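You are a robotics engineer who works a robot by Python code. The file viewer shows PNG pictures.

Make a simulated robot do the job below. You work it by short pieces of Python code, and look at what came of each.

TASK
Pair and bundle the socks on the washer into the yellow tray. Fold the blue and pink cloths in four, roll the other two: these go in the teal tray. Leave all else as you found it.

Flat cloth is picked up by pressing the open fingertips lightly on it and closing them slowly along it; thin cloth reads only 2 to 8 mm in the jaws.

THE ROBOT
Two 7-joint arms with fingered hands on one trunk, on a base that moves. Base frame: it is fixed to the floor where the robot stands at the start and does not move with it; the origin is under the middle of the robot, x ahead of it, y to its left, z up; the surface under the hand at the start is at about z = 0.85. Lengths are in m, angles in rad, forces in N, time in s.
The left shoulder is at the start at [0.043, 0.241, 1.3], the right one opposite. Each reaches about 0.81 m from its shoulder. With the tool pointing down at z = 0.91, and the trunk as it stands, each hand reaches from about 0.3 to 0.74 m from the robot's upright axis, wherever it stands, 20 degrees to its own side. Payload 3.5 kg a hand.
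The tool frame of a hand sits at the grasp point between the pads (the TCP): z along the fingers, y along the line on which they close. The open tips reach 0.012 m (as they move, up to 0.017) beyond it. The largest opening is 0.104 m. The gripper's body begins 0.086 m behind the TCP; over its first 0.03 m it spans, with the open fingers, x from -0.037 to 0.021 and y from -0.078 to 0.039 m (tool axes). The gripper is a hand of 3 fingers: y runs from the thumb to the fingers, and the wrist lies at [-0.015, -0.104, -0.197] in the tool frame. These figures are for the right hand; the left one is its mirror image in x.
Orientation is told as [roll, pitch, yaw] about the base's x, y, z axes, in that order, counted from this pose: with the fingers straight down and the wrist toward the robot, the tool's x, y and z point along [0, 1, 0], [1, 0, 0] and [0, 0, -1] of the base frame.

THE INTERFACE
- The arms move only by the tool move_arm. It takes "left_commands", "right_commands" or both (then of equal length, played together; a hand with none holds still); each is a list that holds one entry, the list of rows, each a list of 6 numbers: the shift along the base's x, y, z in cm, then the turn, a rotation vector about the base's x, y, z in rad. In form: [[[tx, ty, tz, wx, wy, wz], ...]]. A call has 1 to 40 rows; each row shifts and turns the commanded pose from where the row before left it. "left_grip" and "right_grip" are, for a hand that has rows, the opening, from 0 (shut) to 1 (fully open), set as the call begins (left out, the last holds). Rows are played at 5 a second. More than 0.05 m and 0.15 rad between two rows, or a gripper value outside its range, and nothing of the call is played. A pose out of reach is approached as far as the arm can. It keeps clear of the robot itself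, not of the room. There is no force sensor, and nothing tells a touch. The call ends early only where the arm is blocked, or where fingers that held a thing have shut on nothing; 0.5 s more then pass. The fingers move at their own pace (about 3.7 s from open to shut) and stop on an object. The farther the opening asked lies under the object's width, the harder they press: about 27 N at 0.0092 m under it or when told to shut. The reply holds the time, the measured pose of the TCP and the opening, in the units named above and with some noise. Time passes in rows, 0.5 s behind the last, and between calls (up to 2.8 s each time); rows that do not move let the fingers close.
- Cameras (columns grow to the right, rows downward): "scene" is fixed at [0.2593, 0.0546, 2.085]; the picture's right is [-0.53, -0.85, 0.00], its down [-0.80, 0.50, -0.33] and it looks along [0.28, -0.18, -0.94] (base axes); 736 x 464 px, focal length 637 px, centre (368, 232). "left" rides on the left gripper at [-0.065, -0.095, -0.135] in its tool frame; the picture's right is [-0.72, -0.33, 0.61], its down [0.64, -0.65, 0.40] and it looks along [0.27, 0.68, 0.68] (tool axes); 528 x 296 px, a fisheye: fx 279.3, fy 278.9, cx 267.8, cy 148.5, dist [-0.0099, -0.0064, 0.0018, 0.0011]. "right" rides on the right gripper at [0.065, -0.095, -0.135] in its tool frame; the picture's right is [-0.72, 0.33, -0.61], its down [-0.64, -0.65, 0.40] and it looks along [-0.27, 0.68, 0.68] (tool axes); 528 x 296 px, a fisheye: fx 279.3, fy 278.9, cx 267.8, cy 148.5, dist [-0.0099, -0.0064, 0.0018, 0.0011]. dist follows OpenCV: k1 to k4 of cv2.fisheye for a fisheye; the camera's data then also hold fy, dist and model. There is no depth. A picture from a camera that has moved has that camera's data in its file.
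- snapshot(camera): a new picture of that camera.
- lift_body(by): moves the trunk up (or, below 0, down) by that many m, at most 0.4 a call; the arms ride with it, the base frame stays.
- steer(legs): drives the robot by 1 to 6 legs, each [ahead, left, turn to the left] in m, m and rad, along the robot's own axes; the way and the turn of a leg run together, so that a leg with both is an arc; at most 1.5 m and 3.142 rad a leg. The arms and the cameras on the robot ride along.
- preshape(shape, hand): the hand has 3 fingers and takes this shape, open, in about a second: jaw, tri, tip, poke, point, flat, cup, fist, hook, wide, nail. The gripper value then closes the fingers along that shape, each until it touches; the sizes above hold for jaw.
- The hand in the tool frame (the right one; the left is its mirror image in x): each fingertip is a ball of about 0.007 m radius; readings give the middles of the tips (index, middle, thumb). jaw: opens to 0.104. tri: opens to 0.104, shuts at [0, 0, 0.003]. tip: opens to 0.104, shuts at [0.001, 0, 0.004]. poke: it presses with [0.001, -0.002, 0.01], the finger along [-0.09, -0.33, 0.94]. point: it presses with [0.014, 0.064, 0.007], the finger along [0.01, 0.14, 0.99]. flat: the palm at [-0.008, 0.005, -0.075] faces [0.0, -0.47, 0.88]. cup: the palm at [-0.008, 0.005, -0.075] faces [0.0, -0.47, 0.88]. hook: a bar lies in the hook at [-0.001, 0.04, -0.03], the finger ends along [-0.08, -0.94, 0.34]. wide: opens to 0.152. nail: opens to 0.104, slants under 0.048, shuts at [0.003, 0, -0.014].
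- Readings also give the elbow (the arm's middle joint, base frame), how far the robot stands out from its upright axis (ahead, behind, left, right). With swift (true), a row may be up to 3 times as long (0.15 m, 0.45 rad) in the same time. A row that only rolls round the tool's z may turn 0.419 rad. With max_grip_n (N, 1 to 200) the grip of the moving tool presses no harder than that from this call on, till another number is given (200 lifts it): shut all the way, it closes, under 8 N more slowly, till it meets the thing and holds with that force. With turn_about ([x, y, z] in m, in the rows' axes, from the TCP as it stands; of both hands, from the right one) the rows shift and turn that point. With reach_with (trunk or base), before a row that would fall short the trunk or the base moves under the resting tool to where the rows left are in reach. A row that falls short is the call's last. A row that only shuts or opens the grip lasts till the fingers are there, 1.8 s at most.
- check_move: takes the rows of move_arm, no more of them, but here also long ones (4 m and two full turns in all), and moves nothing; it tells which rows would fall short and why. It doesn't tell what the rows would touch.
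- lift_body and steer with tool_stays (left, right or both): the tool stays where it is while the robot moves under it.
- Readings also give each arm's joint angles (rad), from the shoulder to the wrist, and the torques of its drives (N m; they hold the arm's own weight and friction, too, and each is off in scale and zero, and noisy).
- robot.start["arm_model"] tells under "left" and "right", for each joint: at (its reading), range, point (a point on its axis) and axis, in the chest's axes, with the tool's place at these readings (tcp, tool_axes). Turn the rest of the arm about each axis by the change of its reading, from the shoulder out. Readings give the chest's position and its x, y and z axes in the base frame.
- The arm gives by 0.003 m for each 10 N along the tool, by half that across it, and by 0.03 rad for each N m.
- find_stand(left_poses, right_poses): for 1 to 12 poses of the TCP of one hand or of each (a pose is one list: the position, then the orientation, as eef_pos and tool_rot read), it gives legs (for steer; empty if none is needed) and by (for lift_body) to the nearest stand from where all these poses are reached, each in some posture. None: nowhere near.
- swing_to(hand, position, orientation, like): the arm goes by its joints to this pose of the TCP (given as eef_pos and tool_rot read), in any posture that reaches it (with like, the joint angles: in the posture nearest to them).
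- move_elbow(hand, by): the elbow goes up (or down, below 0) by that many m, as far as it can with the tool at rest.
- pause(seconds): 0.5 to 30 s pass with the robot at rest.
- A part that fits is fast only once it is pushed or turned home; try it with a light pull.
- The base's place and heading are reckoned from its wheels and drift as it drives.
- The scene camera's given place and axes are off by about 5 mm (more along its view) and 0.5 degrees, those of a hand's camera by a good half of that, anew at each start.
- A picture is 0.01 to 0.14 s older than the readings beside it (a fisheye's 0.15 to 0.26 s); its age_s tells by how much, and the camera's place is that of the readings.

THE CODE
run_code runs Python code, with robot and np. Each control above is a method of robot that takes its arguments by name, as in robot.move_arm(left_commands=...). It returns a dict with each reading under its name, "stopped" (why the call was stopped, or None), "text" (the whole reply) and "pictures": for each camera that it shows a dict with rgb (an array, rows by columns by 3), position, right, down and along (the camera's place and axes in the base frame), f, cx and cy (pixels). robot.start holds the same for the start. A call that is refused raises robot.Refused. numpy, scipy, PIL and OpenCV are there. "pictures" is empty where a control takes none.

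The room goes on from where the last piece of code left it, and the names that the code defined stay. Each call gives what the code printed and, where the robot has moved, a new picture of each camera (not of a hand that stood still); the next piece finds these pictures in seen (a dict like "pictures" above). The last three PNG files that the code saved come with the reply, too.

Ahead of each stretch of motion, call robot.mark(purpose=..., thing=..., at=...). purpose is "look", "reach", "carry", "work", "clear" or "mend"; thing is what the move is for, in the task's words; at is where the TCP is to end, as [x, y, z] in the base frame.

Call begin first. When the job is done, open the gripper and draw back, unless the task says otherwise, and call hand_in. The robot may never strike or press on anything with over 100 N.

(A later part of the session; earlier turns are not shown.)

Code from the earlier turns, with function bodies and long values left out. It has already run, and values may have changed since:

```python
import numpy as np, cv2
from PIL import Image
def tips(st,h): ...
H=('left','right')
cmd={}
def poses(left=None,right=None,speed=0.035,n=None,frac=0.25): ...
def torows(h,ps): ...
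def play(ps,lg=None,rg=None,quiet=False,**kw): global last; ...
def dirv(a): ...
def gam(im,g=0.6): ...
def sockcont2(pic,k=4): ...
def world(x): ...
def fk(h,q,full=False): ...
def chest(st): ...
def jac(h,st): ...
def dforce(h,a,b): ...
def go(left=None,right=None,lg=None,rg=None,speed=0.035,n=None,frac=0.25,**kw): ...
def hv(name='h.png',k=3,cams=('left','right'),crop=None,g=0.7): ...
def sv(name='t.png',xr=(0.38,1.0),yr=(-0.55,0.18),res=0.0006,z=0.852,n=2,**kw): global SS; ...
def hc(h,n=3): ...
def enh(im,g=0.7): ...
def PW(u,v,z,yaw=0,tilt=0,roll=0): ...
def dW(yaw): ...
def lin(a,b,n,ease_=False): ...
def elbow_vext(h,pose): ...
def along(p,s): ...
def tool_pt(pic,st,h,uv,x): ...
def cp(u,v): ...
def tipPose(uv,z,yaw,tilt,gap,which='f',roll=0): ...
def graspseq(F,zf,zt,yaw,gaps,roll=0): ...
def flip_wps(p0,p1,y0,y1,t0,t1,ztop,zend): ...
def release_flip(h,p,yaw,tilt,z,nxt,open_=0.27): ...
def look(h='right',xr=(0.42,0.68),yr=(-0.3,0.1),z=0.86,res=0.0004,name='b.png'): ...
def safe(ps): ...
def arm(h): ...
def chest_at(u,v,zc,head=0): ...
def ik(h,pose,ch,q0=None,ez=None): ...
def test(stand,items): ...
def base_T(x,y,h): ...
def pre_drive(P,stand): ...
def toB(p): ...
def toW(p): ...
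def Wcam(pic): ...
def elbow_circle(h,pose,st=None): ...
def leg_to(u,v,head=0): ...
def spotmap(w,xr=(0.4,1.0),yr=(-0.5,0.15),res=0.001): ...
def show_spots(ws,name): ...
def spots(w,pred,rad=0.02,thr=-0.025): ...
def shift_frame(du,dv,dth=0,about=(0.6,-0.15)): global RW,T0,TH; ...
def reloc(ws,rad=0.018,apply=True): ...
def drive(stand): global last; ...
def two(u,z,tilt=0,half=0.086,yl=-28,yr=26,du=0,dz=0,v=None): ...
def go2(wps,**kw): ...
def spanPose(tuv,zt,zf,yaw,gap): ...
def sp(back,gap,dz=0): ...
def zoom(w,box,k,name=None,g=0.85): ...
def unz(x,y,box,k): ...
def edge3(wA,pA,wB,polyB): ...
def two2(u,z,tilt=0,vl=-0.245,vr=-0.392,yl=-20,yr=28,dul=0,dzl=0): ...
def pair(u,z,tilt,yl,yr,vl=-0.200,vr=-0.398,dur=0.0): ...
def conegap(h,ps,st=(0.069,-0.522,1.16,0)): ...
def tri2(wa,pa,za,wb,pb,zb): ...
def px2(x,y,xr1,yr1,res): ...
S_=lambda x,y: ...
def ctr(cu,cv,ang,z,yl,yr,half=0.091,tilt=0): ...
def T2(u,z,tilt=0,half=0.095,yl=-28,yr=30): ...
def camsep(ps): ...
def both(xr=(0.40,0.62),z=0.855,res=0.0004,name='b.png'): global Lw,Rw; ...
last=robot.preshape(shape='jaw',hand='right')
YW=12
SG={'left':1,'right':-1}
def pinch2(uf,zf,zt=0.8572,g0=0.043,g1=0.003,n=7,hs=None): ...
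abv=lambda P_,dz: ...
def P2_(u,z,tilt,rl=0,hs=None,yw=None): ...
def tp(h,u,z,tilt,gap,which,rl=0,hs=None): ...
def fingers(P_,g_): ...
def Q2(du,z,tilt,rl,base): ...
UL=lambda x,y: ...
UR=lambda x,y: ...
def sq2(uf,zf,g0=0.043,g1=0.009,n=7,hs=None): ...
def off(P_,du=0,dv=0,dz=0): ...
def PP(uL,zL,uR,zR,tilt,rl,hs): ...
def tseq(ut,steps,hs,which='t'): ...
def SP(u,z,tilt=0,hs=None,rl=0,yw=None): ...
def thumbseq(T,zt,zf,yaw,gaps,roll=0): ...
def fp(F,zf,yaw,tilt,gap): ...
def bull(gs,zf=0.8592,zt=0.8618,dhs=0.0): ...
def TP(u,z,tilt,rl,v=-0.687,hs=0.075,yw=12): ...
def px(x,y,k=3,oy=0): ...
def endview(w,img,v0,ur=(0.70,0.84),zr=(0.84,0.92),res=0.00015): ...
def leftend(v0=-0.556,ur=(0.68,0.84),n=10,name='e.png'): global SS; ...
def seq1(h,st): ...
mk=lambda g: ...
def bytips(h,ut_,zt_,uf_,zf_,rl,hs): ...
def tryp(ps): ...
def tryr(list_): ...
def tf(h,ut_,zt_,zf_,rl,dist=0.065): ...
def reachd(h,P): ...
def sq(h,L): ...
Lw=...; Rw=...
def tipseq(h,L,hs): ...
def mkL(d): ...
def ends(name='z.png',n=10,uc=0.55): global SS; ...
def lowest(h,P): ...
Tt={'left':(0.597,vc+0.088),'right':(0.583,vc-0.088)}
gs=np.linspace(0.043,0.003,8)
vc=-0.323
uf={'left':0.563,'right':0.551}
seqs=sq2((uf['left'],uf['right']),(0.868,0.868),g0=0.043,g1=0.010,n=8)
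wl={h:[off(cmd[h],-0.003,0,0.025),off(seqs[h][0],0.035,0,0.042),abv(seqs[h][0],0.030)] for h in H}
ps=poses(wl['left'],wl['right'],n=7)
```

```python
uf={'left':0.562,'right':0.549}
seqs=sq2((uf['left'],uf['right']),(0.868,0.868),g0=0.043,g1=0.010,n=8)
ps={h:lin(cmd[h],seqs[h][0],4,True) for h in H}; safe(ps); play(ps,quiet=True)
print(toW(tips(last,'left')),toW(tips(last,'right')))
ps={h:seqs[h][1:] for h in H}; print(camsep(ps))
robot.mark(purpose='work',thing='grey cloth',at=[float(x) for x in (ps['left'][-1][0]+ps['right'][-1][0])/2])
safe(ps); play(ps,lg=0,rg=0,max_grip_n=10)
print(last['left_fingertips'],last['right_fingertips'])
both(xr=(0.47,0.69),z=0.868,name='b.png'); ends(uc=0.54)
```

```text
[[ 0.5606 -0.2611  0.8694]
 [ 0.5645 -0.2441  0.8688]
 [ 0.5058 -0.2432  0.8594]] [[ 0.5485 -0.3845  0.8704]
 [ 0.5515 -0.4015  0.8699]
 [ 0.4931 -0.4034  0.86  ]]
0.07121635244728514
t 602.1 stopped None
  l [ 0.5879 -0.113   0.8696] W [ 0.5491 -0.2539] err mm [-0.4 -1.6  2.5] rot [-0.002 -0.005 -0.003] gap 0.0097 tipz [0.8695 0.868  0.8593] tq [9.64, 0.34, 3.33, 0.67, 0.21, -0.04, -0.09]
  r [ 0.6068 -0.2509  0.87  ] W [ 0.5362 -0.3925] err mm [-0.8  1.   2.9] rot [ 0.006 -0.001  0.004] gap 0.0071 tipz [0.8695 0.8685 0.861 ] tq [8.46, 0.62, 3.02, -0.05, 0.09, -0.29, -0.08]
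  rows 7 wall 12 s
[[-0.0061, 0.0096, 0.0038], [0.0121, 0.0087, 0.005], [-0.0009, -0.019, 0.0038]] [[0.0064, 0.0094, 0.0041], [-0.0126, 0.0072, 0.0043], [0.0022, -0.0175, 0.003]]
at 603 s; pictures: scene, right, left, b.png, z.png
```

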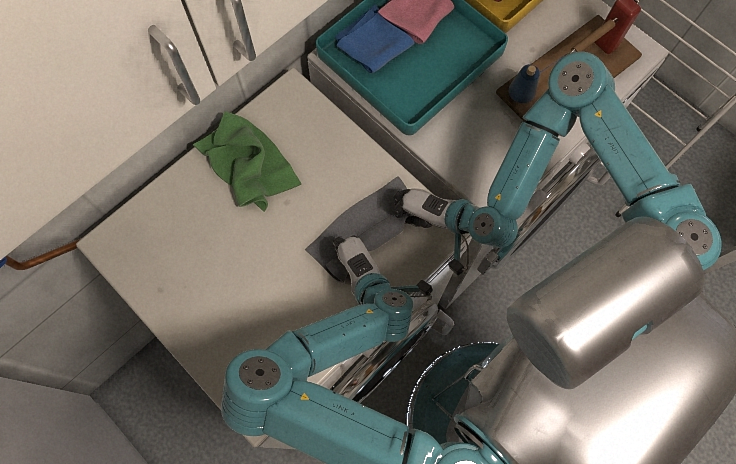

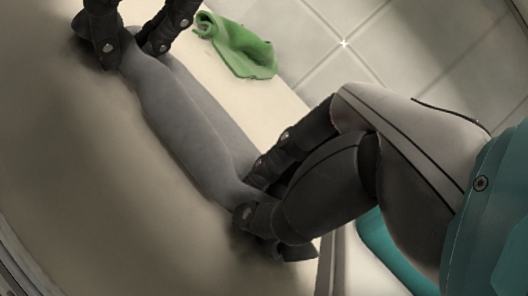

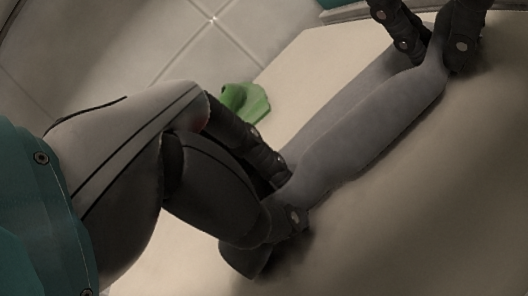

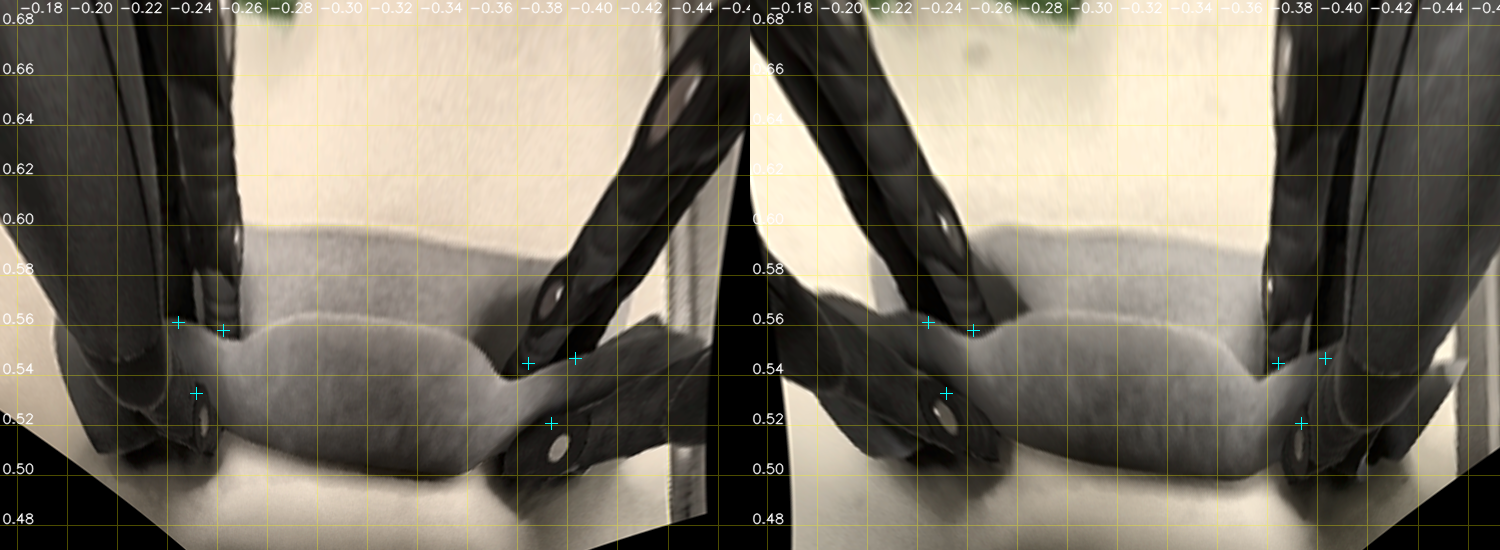

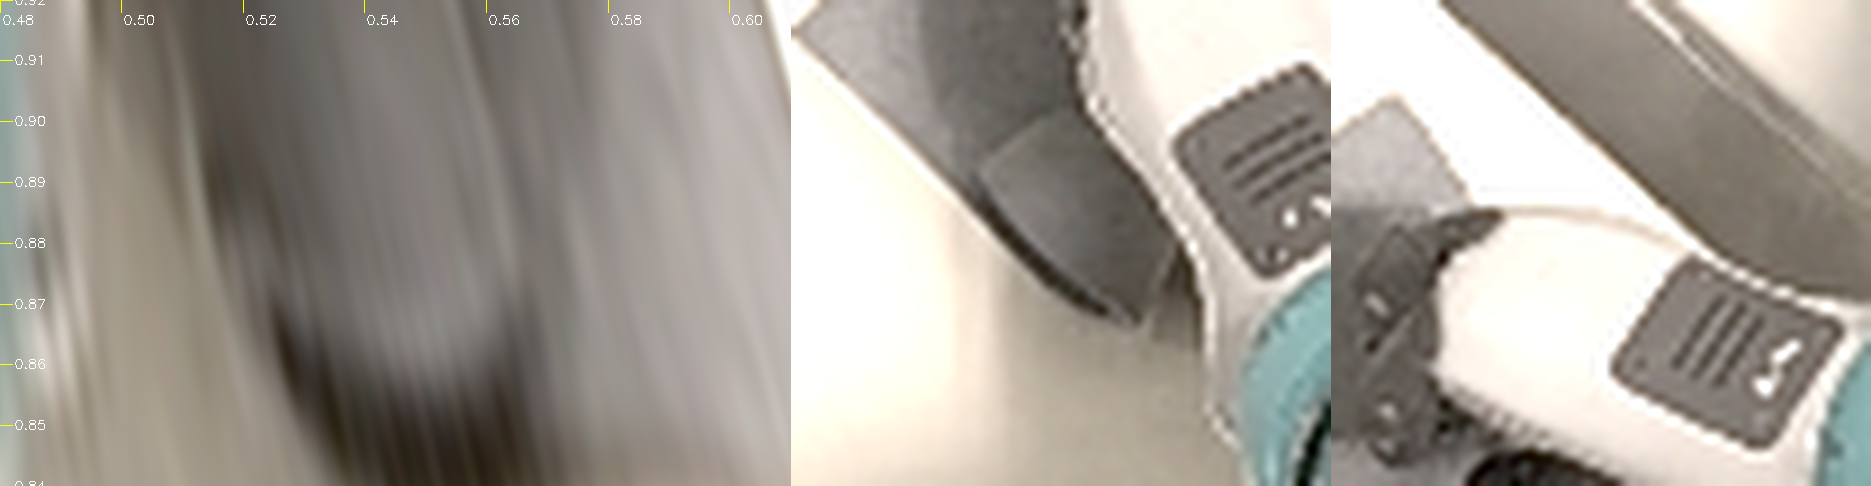

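```python
wp=[PP(0.549,0.881,0.539,0.881,0,4,0.072),PP(0.548,0.891,0.543,0.891,25,9,0.075),PP(0.547,0.892,0.546,0.892,52,12,0.076)]
ps=poses([w[0] for w in wp],[w[1] for w in wp],n=12); print(camsep(ps)); safe(ps); play(ps)
print(last['left_fingertips'],last['right_fingertips'])
both(xr=(0.47,0.69),z=0.88,name='b.png'); ends(uc=0.54)
sv('t.png',xr=(0.46,0.66),yr=(-0.50,-0.14),res=0.0003,grid=0.02,z=0.875)
```

```text
0.05916055907216901
t 605.7 stopped None
  l [ 0.5844 -0.109   0.8938] W [ 0.5466 -0.2492] err mm [ 0.1 -2.2  1.8] rot [-0.006 -0.002  0.003] gap 0.007 tipz [0.8886 0.885  0.9051] tq [15.23, 0.71, 4.97, -2.09, -0.16, -0.64, -0.14]
  r [ 0.6167 -0.2531  0.8942] W [ 0.5454 -0.3969] err mm [-1.1  2.   2.2] rot [ 0.008  0.002 -0.005] gap 0.0 tipz [0.8895 0.8883 0.9066] tq [14.43, 0.8, 4.24, -1.96, -0.16, -0.68, -0.17]
  rows 12 wall 18 s
[[-0.0061, 0.0058, 0.0025], [0.0109, 0.0062, 0.0041], [-0.0019, -0.016, 0.0025]] [[0.0053, 0.0033, 0.0047], [-0.0107, 0.0024, 0.0042], [0.0021, -0.0186, 0.0042]]
at 606 s; pictures: scene, right, left, b.png, z.png, t.png
```

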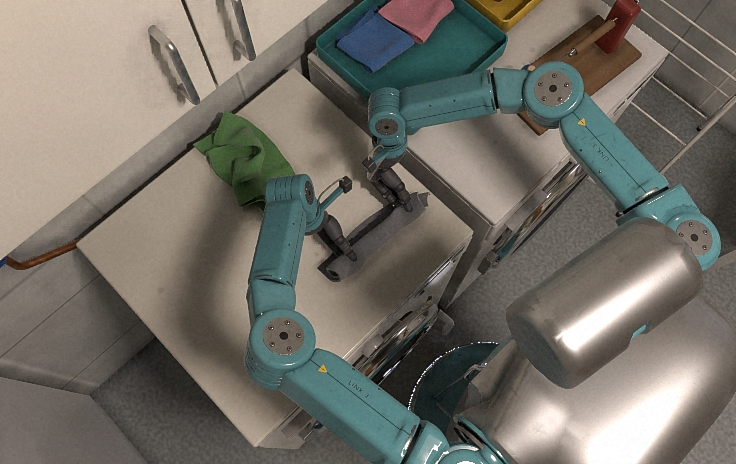

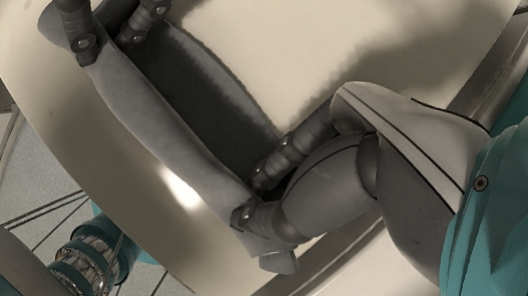

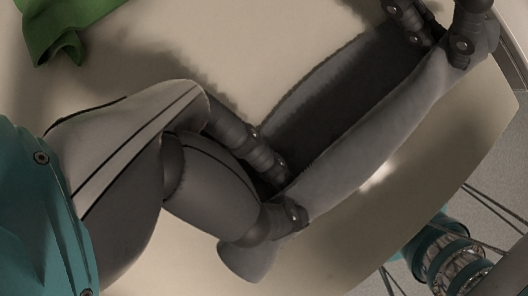

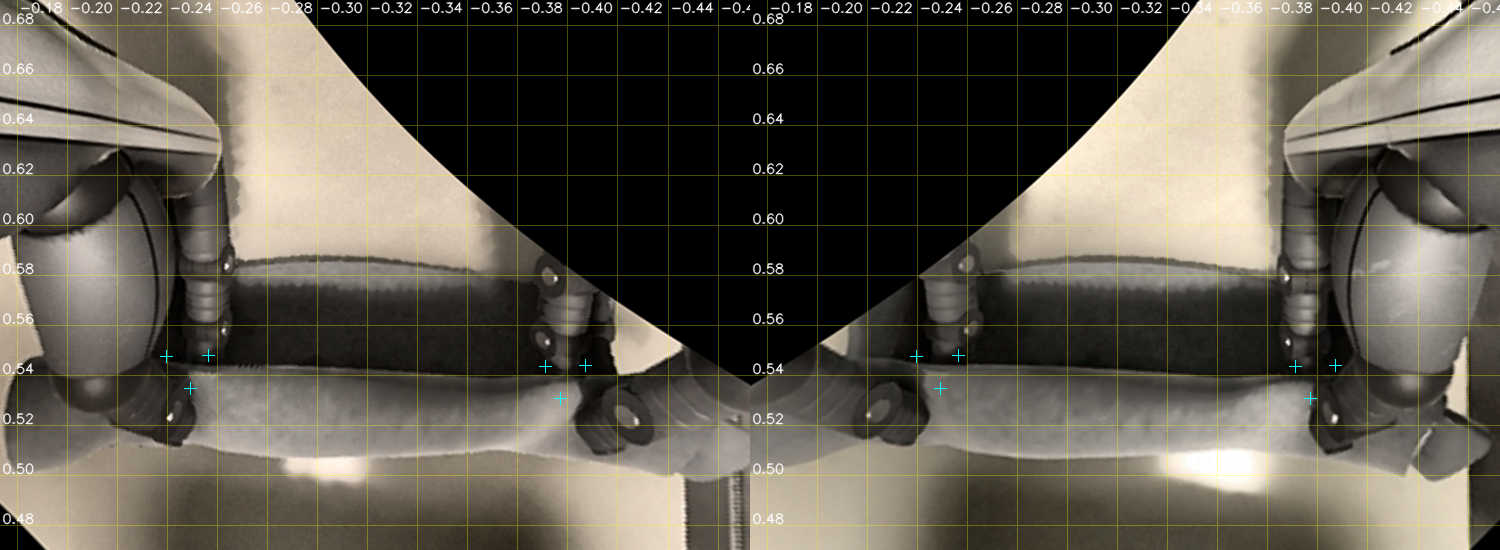

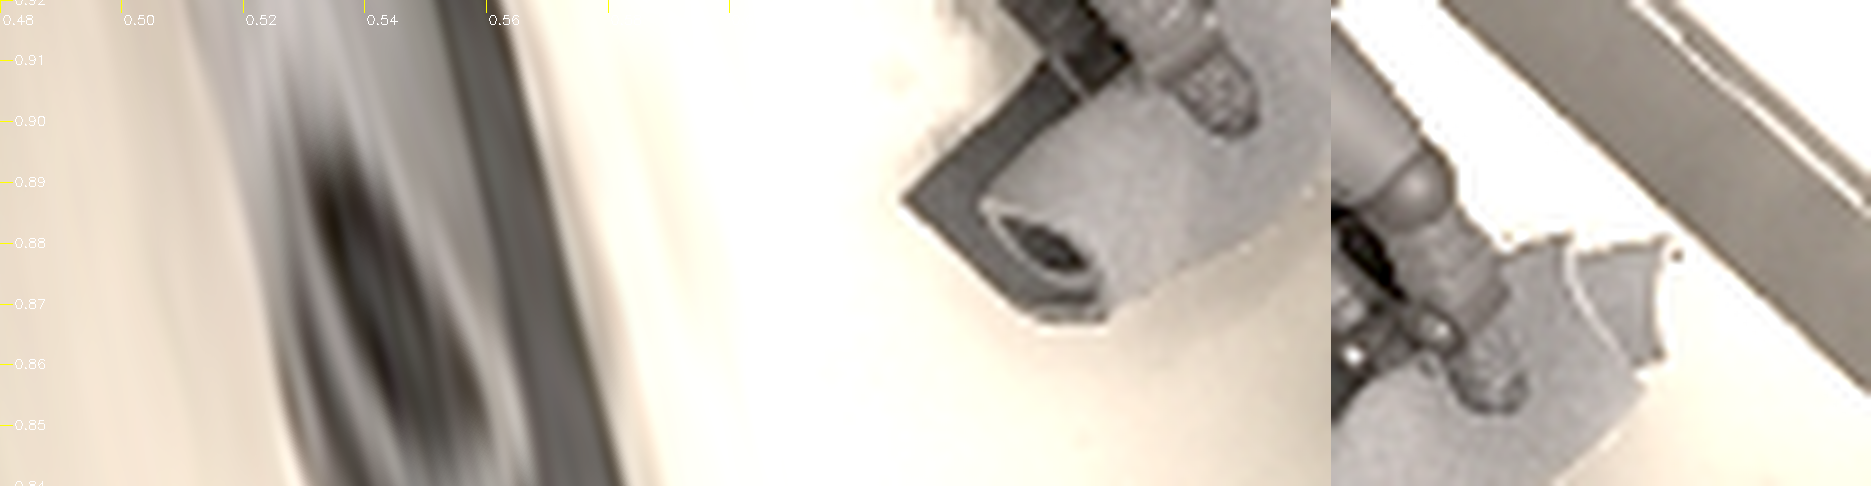

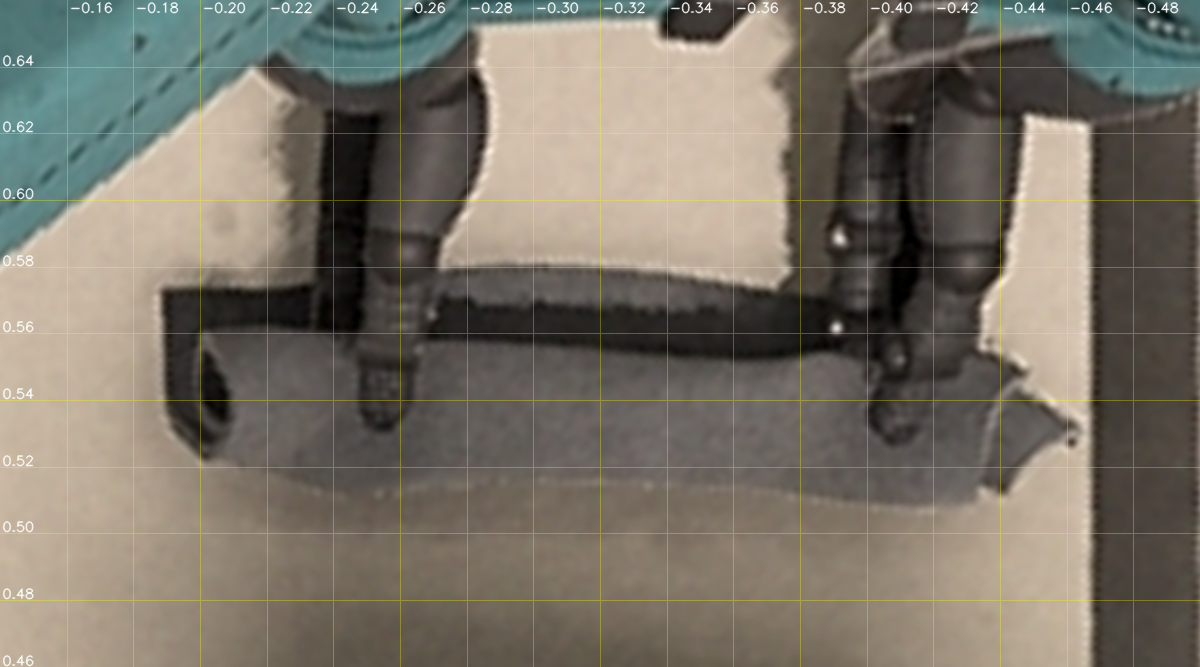

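```python
wp=[PP(0.546,0.885,0.545,0.885,54,12,0.075),PP(0.545,0.876,0.544,0.876,54,12,0.074)]
ps=poses([w[0] for w in wp],[w[1] for w in wp],n=4); safe(ps); play(ps)
tl,tr=toW(tips(last,'left')),toW(tips(last,'right')); print(tl,tr)
hs=0.074; ut={'left':0.537,'right':0.534}
ps=tseq(ut,[(0,0.887,47,0.010,12),(0.001,0.8855,39,0.012,11),(0.002,0.884,31,0.014,10),(0.003,0.882,23,0.015,9)],hs)
print([fingers(p,g).round(3) for p,g in zip(ps['left'],(0.010,0.012,0.014,0.015))],np.round(torows('left',ps['left'])[0],2))
ps2=tseq(ut,[(0.004,0.879,15,0.021,8),(0.005,0.876,7,0.026,7),(0.006,0.874,-1,0.030,6),(0.006,0.873,-9,0.030,5),(0.006,0.873,-16,0.030,4)],hs)
safe(ps); play(ps,lg=0.015/0.104,rg=0.015/0.104,max_grip_n=20,quiet=True)
safe(ps2); play(ps2,lg=0.030/0.104,rg=0.030/0.104)
print(toW(tips(last,'left')),toW(tips(last,'right')))
both(xr=(0.47,0.69),z=0.868,name='b.png')
sv('t.png',xr=(0.46,0.66),yr=(-0.50,-0.14),res=0.0003,grid=0.02,z=0.865)
```

```text
t 607.0 stopped None
  l [ 0.5825 -0.1098  0.8767] W [ 0.5446 -0.2495] err mm [-0.3 -0.6  0.7] rot [0.001 0.001 0.001] gap 0.0069 tipz [0.8713 0.868  0.8884] tq [15.96, 0.97, 4.58, -1.46, -0.21, -0.51, -0.09]
  r [ 0.6151 -0.2532  0.8765] W [ 0.5438 -0.3966] err mm [-0.3  0.4  0.5] rot [-0.    -0.002 -0.002] gap 0.0 tipz [0.8718 0.8706 0.8894] tq [14.7, 0.5, 4.38, -2.14, -0.09, -0.62, -0.12]
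  rows 4 wall 6 s
[[ 0.5456 -0.2564  0.8713]
 [ 0.5452 -0.2396  0.868 ]
 [ 0.5333 -0.2496  0.8884]] [[ 0.5417 -0.3907  0.8718]
 [ 0.5425 -0.408   0.8706]
 [ 0.5296 -0.3966  0.8894]]
[array([ 0.553, -0.252,  0.869]), array([ 0.558, -0.253,  0.869]), array([ 0.562, -0.254,  0.87 ]), array([ 0.566, -0.255,  0.871])] [ 0.29 -0.09  0.46  0.   -0.12 -0.  ]
t 610.3 stopped None
  l [ 0.5999 -0.1098  0.8833] W [ 0.5615 -0.2535] err mm [-1.1 -0.8  0.9] rot [-0.003  0.002  0.001] gap 0.0277 tipz [0.8859 0.8841 0.8734] tq [12.25, -0.38, 5.47, -0.39, -0.58, -0.19, 0.0]
  r [ 0.6296 -0.2465  0.8839] W [ 0.5594 -0.3934] err mm [-0.3 -0.4  1.5] rot [-0.002 -0.001 -0.001] gap 0.0308 tipz [0.8869 0.8863 0.8744] tq [10.42, 0.25, 4.96, -0.06, -0.6, -0.35, 0.05]
  rows 5 wall 9 s
[[ 0.5821 -0.2638  0.8859]
 [ 0.5856 -0.2476  0.8841]
 [ 0.5416 -0.2497  0.8734]] [[ 0.5794 -0.3831  0.8869]
 [ 0.5839 -0.3987  0.8863]
 [ 0.5371 -0.3981  0.8744]]
at 610 s; pictures: scene, right, left, b.png, t.png
```

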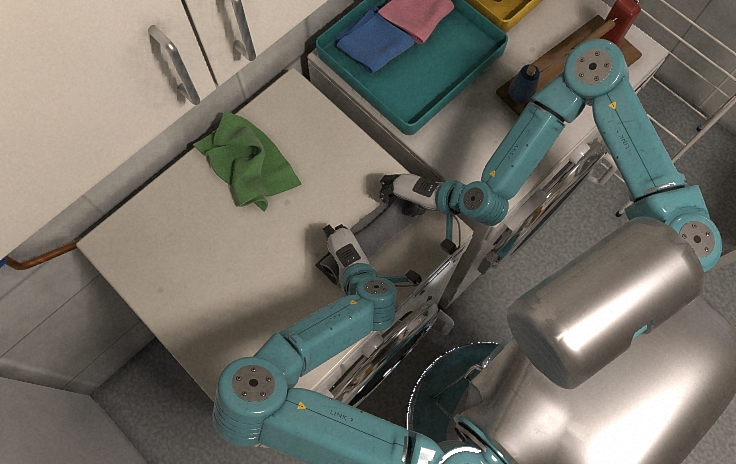

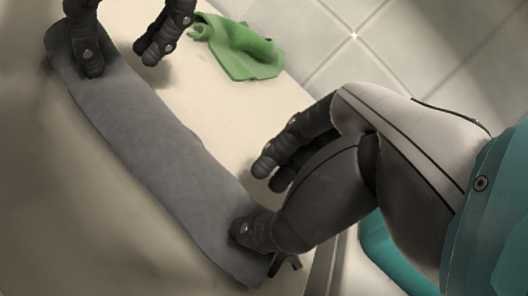

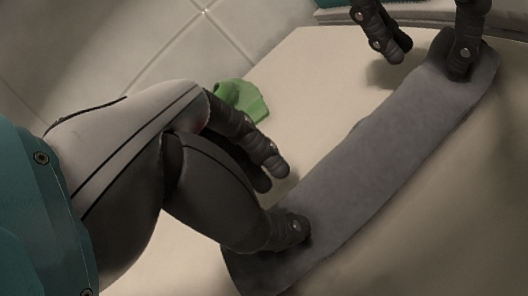

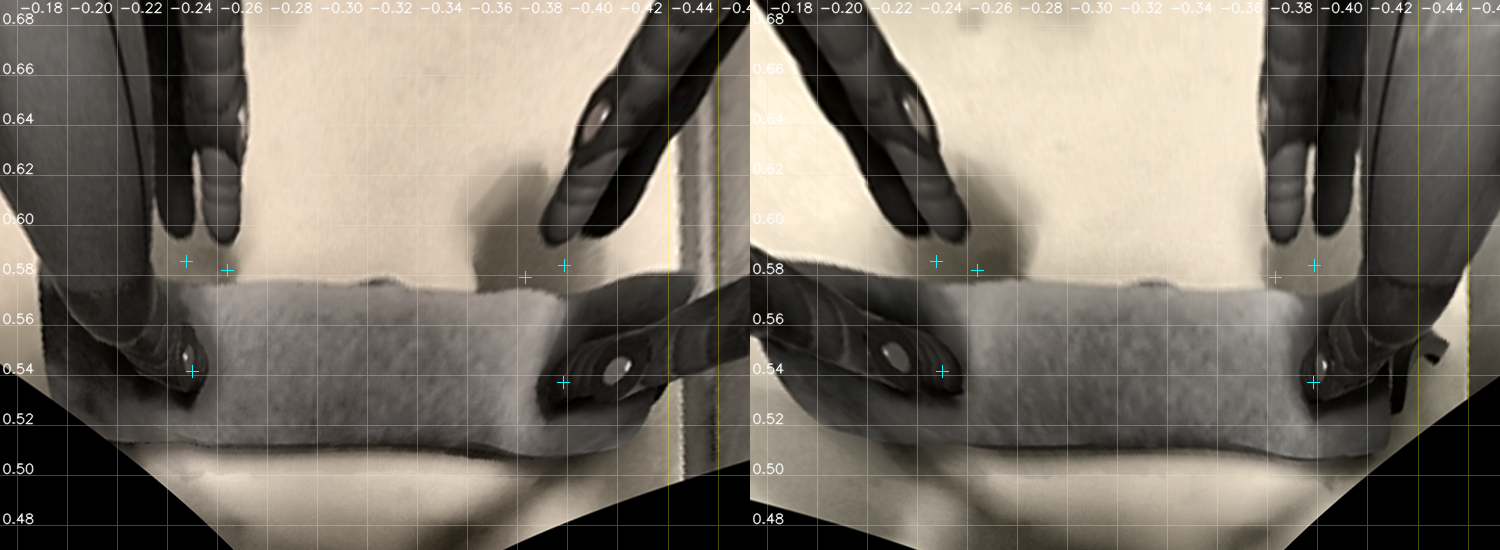

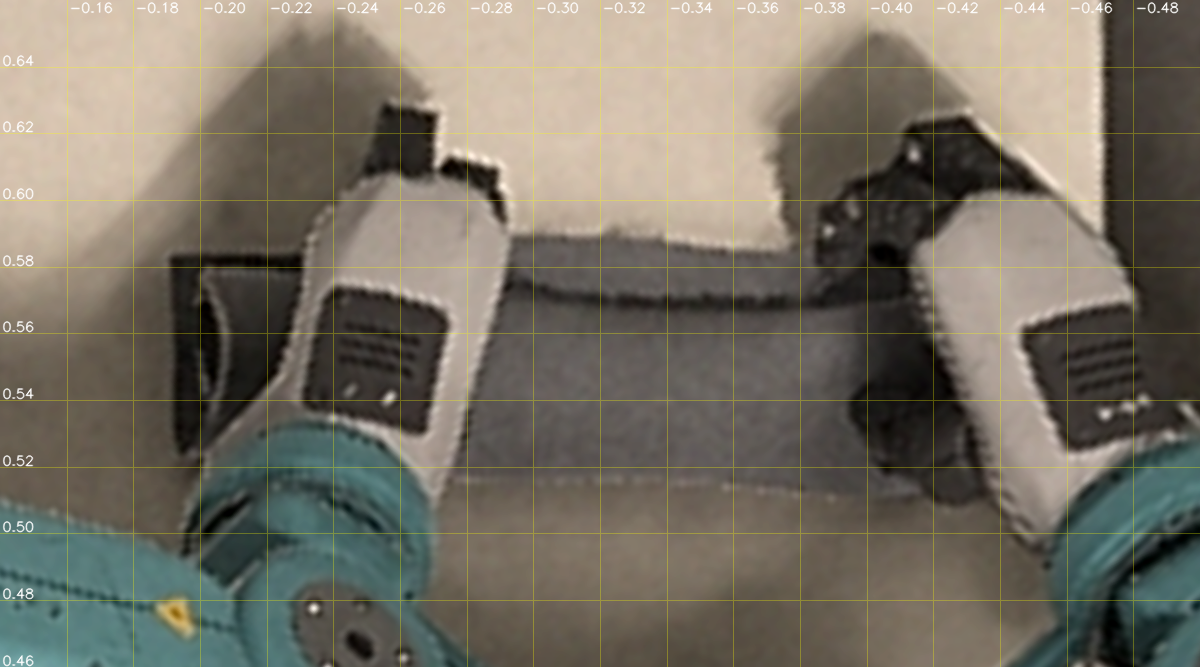

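```python
HS=0.068
uf={'left':0.562,'right':0.557}
seqs=sq2((uf['left'],uf['right']),(0.8692,0.8692),g0=0.047,g1=0.011,n=8)
robot.mark(purpose='reach',thing='grey cloth',at=[float(x) for x in (seqs['left'][0][0]+seqs['right'][0][0])/2])
wl={h:[off(cmd[h],0.0,0,0.016),off(seqs[h][0],0.012,0,0.036),abv(seqs[h][0],0.030)] for h in H}
ps=poses(wl['left'],wl['right'],n=5); print(camsep(ps)); safe(ps); play(ps,lg=0.047/0.104,rg=0.047/0.104)
print(toW(tips(last,'left')),toW(tips(last,'right')))
both(xr=(0.47,0.69),z=0.868,name='b.png')
sv('t.png',xr=(0.46,0.66),yr=(-0.50,-0.14),res=0.0003,grid=0.02,z=0.865)
```

```text
0.07151140060810592
t 611.9 stopped None
  l [ 0.5696 -0.1125  0.8976] W [ 0.5314 -0.2492] err mm [-0.5 -0.7  1. ] rot [-0.002 -0.001 -0.001] gap 0.0469 tipz [0.8991 0.8998 0.8884] tq [11.06, -0.27, 5.8, -0.46, -0.66, -0.36, 0.1]
  r [ 0.5984 -0.258   0.8977] W [ 0.5265 -0.3975] err mm [-0.6 -0.3  1.1] rot [ 0.003 -0.002 -0.003] gap 0.0477 tipz [0.9002 0.8989 0.8885] tq [10.22, -0.39, 5.18, -0.31, -0.56, -0.47, 0.07]
  rows 5 wall 5 s
[[ 0.56   -0.2617  0.8991]
 [ 0.5627 -0.2449  0.8998]
 [ 0.502  -0.2438  0.8884]] [[ 0.5548 -0.385   0.9002]
 [ 0.5585 -0.4023  0.8989]
 [ 0.4967 -0.4038  0.8885]]
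at 612 s; pictures: scene, right, left, b.png, t.png
```

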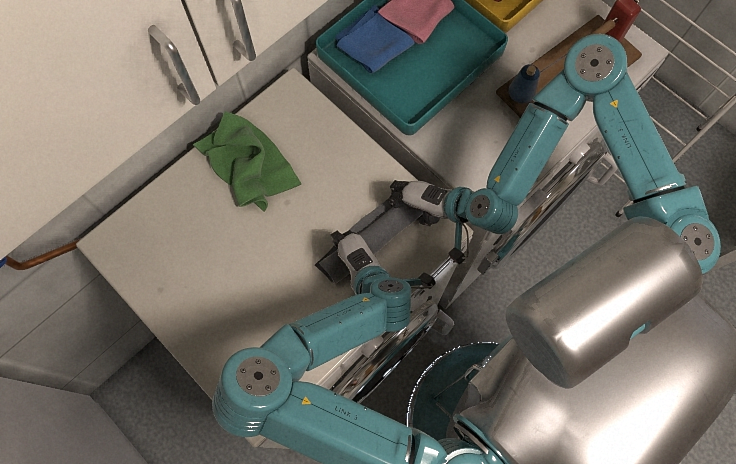

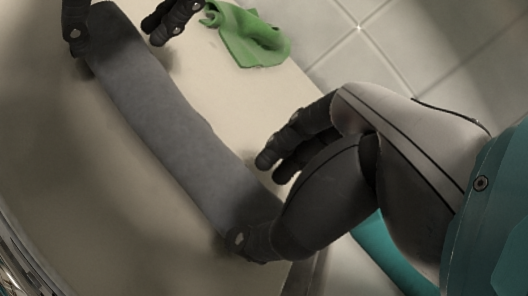

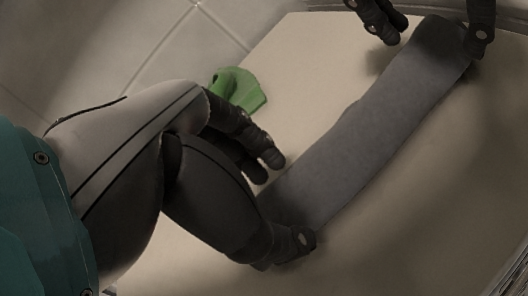

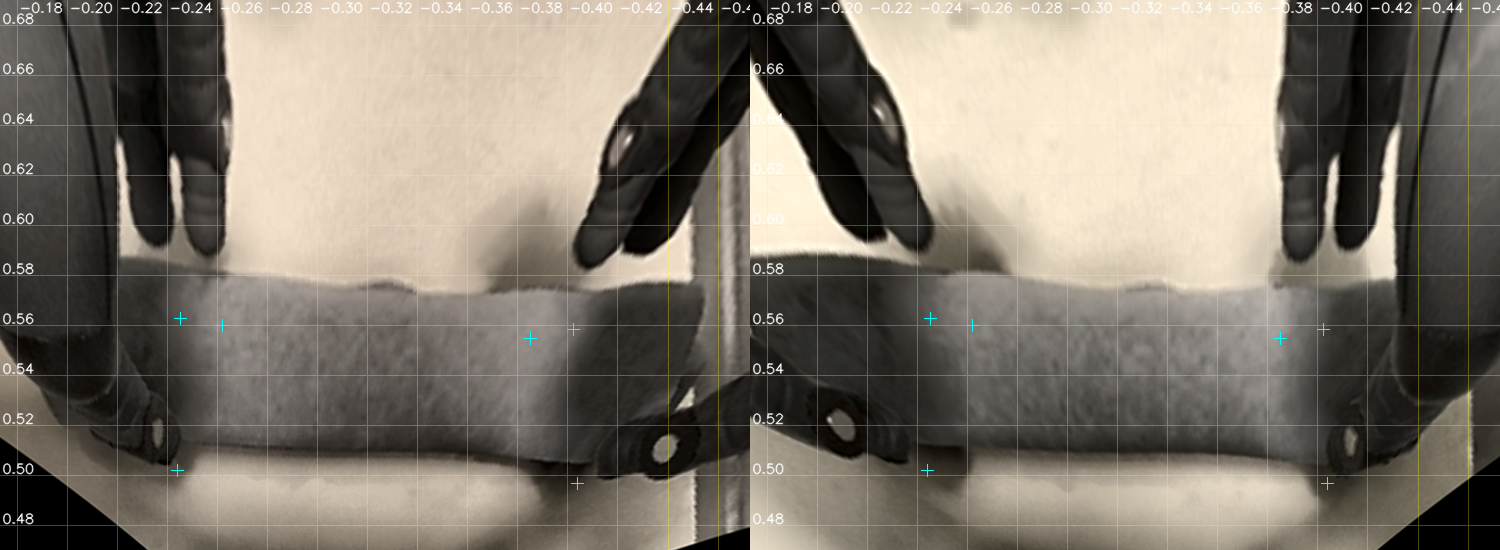

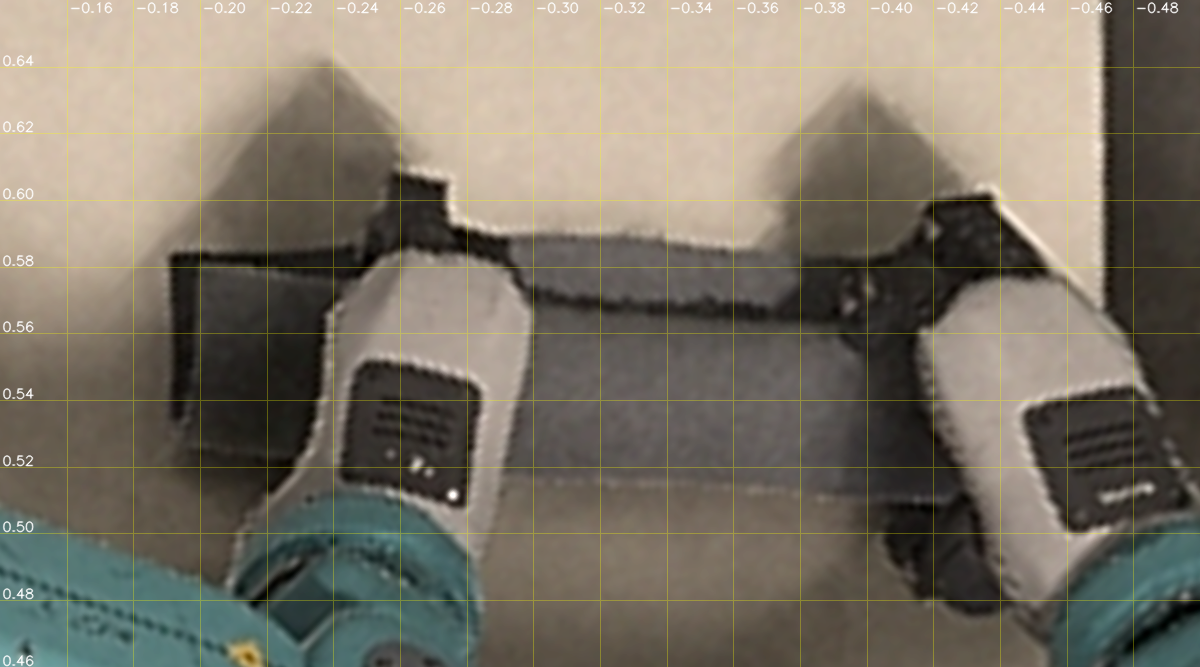

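```python
uf={'left':0.561,'right':0.555}
seqs=sq2((uf['left'],uf['right']),(0.8692,0.8692),g0=0.047,g1=0.011,n=8)
ps={h:lin(cmd[h],seqs[h][0],4,True) for h in H}; safe(ps); play(ps,quiet=True)
print(toW(tips(last,'left')),toW(tips(last,'right')))
ps={h:seqs[h][1:] for h in H}
robot.mark(purpose='work',thing='grey cloth',at=[float(x) for x in (ps['left'][-1][0]+ps['right'][-1][0])/2])
safe(ps); play(ps,lg=0,rg=0,max_grip_n=10)
print(last['left_fingertips'],last['right_fingertips'])
wp=[PP(0.549,0.881,0.544,0.881,0,4,0.072),PP(0.549,0.890,0.546,0.890,25,9,0.074),PP(0.549,0.890,0.548,0.890,50,12,0.075)]
ps=poses([w[0] for w in wp],[w[1] for w in wp],n=12); print(camsep(ps)); safe(ps); play(ps)
print(last['left_fingertips'],last['right_fingertips'])
both(xr=(0.47,0.69),z=0.88,name='b.png'); ends(uc=0.54)
sv('t.png',xr=(0.46,0.66),yr=(-0.50,-0.14),res=0.0003,grid=0.02,z=0.875)
```

```text
[[ 0.5601 -0.2618  0.8716]
 [ 0.5622 -0.2451  0.8715]
 [ 0.5015 -0.244   0.8598]] [[ 0.5532 -0.3845  0.8713]
 [ 0.5575 -0.4012  0.8718]
 [ 0.4951 -0.4033  0.8595]]
t 614.8 stopped None
  l [ 0.5866 -0.1129  0.8714] W [ 0.5479 -0.2535] err mm [-0.2 -1.2  3.3] rot [-0.002 -0.007 -0.001] gap 0.0076 tipz [0.8705 0.8706 0.8609] tq [9.06, -0.54, 3.02, 1.03, 0.42, 0.28, -0.03]
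  r [ 0.6123 -0.2502  0.8708] W [ 0.5418 -0.393 ] err mm [-0.7  0.5  2.7] rot [ 0.004 -0.002 -0.002] gap 0.0109 tipz [0.8712 0.8707 0.8612] tq [9.01, 0.63, 3.3, 0.7, 0.3, -0.08, -0.1]
  rows 7 wall 11 s
[[-0.0057, 0.01, 0.0048], [0.0109, 0.0112, 0.0051], [-0.0012, -0.0204, 0.0035]] [[0.0057, 0.0126, 0.0044], [-0.0115, 0.0134, 0.0051], [0.0009, -0.0165, 0.004]]
0.05956167046460311
t 617.8 stopped None
  l [ 0.5863 -0.1098  0.8912] W [ 0.5483 -0.2504] err mm [-0.2 -2.5  1.2] rot [-0.007 -0.004 -0.002] gap 0.0048 tipz [0.8845 0.8825 0.8994] tq [15.71, 0.74, 4.75, -1.58, -0.19, -0.45, -0.09]
  r [ 0.6185 -0.2522  0.8913] W [ 0.5473 -0.3964] err mm [-1.   1.4  1.3] rot [0.007 0.001 0.001] gap 0.0008 tipz [0.883  0.8818 0.8991] tq [14.37, 1.61, 4.42, -1.55, -0.15, -0.5, -0.1]
  rows 12 wall 24 s
[[-0.0064, 0.007, 0.0036], [0.0109, 0.0072, 0.0027], [-0.0016, -0.0123, 0.0022]] [[0.0066, 0.0083, 0.0046], [-0.011, 0.0075, 0.0036], [0.0012, -0.0131, 0.0038]]
at 618 s; pictures: scene, right, left, b.png, z.png, t.png
```

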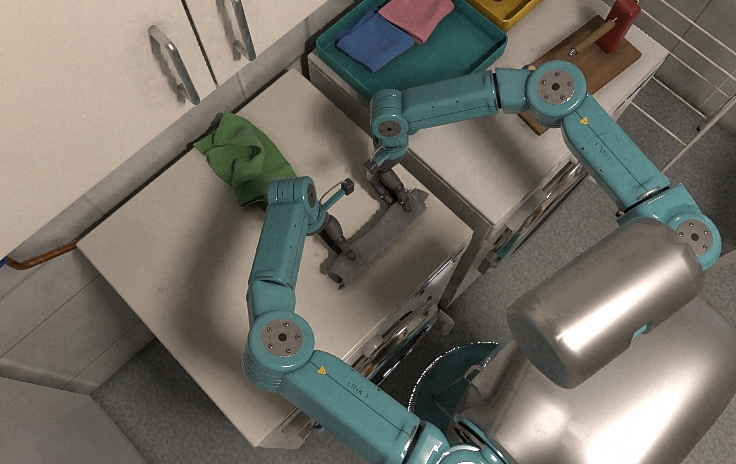

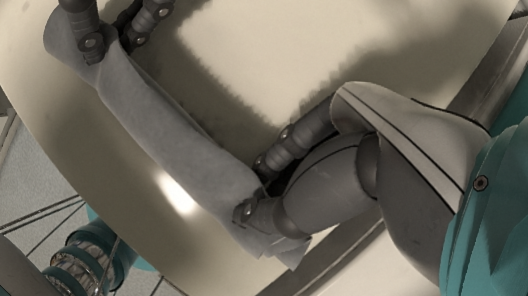

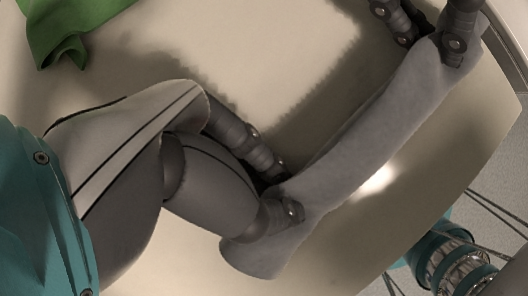

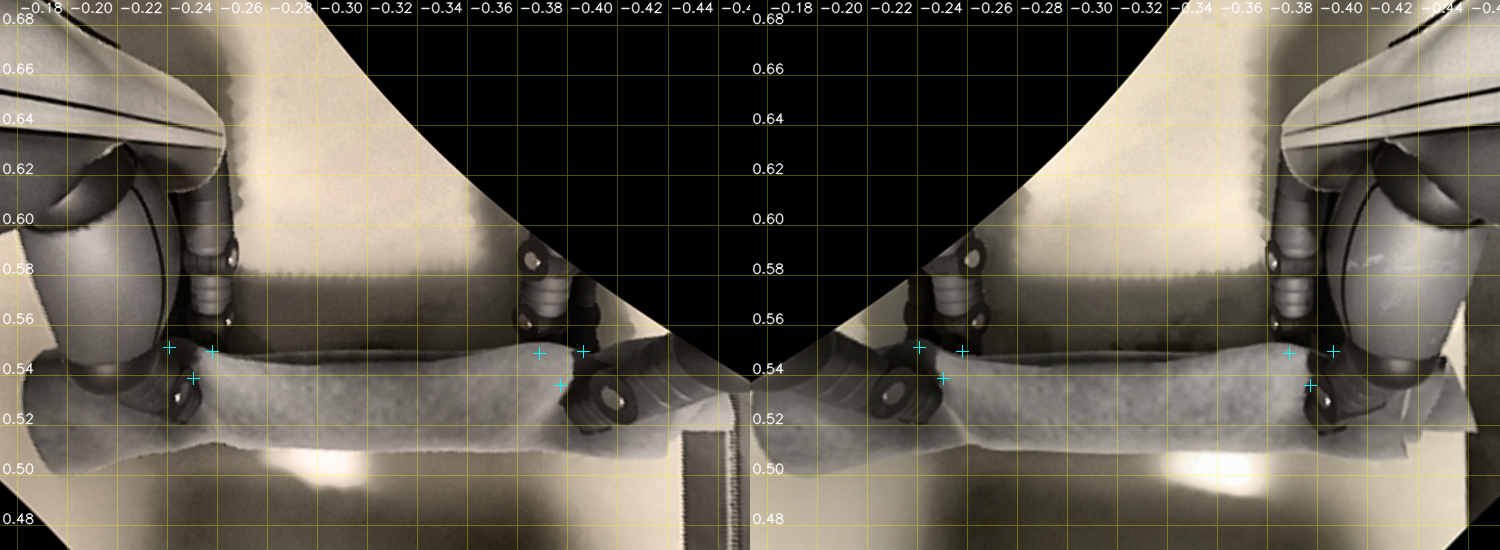

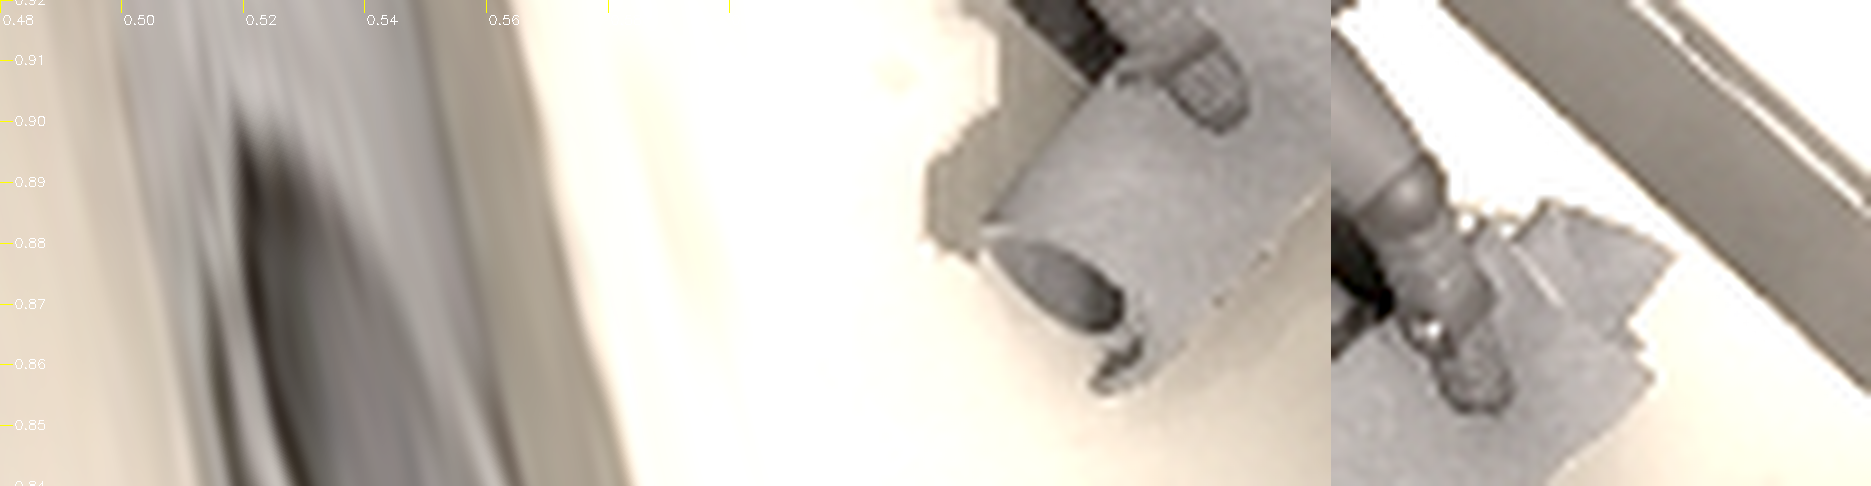

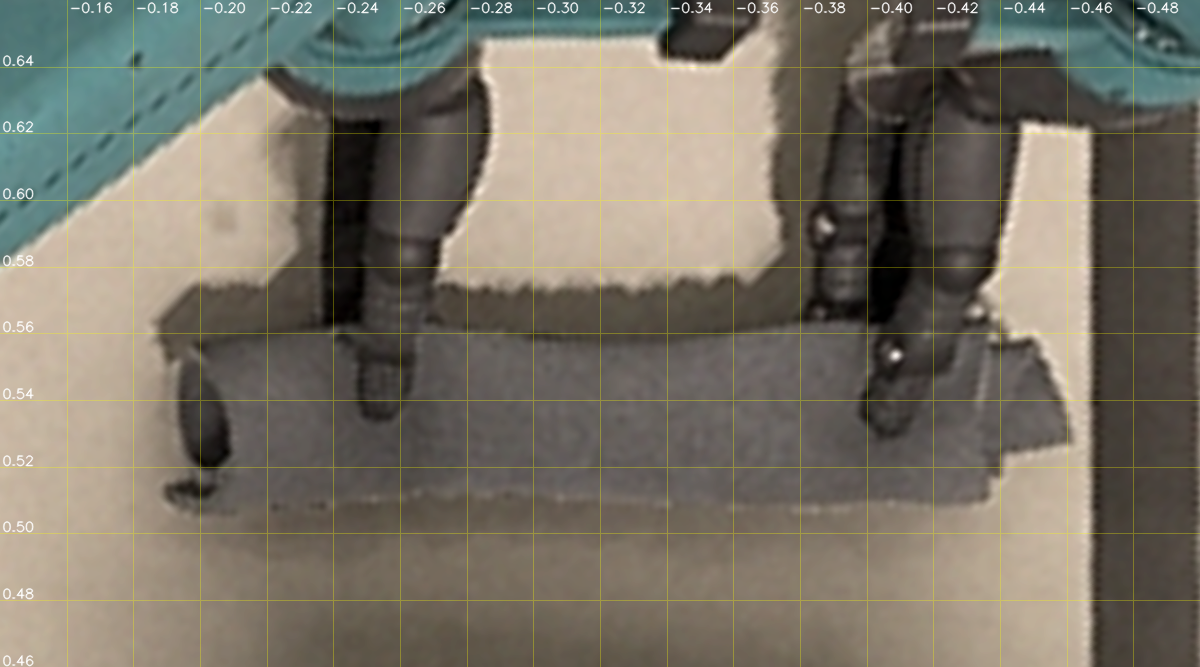

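```python
wp=[PP(0.541,0.886,0.542,0.886,50,11,0.074),PP(0.531,0.877,0.533,0.877,50,11,0.074)]
ps=poses([w[0] for w in wp],[w[1] for w in wp],n=5); safe(ps); play(ps)
tl,tr=toW(tips(last,'left')),toW(tips(last,'right')); print(tl,tr)
sv('t0.png',xr=(0.46,0.62),yr=(-0.50,-0.14),res=0.0003,grid=0.02,z=0.865)
hs=0.074; ut={'left':tl[2,0]+0.002,'right':tr[2,0]+0.002}
ps=tseq(ut,[(0,0.886,43,0.010,11),(0.001,0.885,35,0.012,10),(0.001,0.8835,27,0.014,9),(0.002,0.882,19,0.015,8)],hs)
ps2=tseq(ut,[(0.002,0.879,11,0.021,7),(0.003,0.877,3,0.026,6),(0.003,0.875,-4,0.030,5),(0.003,0.875,-10,0.030,4)],hs)
safe(ps); play(ps,lg=0.015/0.104,rg=0.015/0.104,max_grip_n=20,quiet=True)
safe(ps2); play(ps2,lg=0.030/0.104,rg=0.030/0.104)
print(toW(tips(last,'left')),toW(tips(last,'right')))
both(xr=(0.46,0.66),z=0.868,name='b.png')
sv('t.png',xr=(0.46,0.62),yr=(-0.50,-0.14),res=0.0003,grid=0.02,z=0.865)
```

```text
t 619.4 stopped None
  l [ 0.569  -0.1137  0.878 ] W [ 0.5305 -0.2503] err mm [-0.2 -1.3  1. ] rot [-0.002  0.     0.004] gap 0.0007 tipz [0.8706 0.8708 0.8862] tq [13.92, 0.31, 4.63, -1.47, -0.23, -0.62, -0.17]
  r [ 0.6045 -0.2555  0.8778] W [ 0.533  -0.3964] err mm [-0.2  0.6  0.8] rot [ 0.004 -0.002  0.001] gap 0.0008 tipz [0.8694 0.8684 0.8871] tq [13.76, 0.87, 4.3, -1.9, -0.15, -0.63, -0.19]
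  rows 5 wall 10 s
[[ 0.5296 -0.2569  0.8706]
 [ 0.5322 -0.2404  0.8708]
 [ 0.521  -0.2503  0.8862]] [[ 0.5342 -0.3886  0.8694]
 [ 0.5356 -0.4062  0.8684]
 [ 0.5202 -0.3964  0.8871]]
t 622.1 stopped None
  l [ 0.5843 -0.114   0.8835] W [ 0.5454 -0.254 ] err mm [-1.1 -1.2  1.2] rot [ 0.002 -0.001  0.   ] gap 0.0297 tipz [0.8844 0.8819 0.8765] tq [11.17, -0.34, 5.4, -0.45, -0.47, -0.26, 0.0]
  r [ 0.6154 -0.2486  0.8839] W [ 0.5451 -0.3922] err mm [-0.8  0.5  1.6] rot [ 0.003 -0.    -0.002] gap 0.0301 tipz [0.8846 0.8832 0.8769] tq [10.31, -0.53, 5.03, -0.72, -0.42, -0.2, -0.02]
  rows 4 wall 7 s
[[ 0.5657 -0.2651  0.8844]
 [ 0.5694 -0.2478  0.8819]
 [ 0.5232 -0.2493  0.8765]] [[ 0.5655 -0.3811  0.8846]
 [ 0.5686 -0.3982  0.8832]
 [ 0.5224 -0.3962  0.8769]]
at 622 s; pictures: scene, right, left, t0.png, b.png, t.png
```

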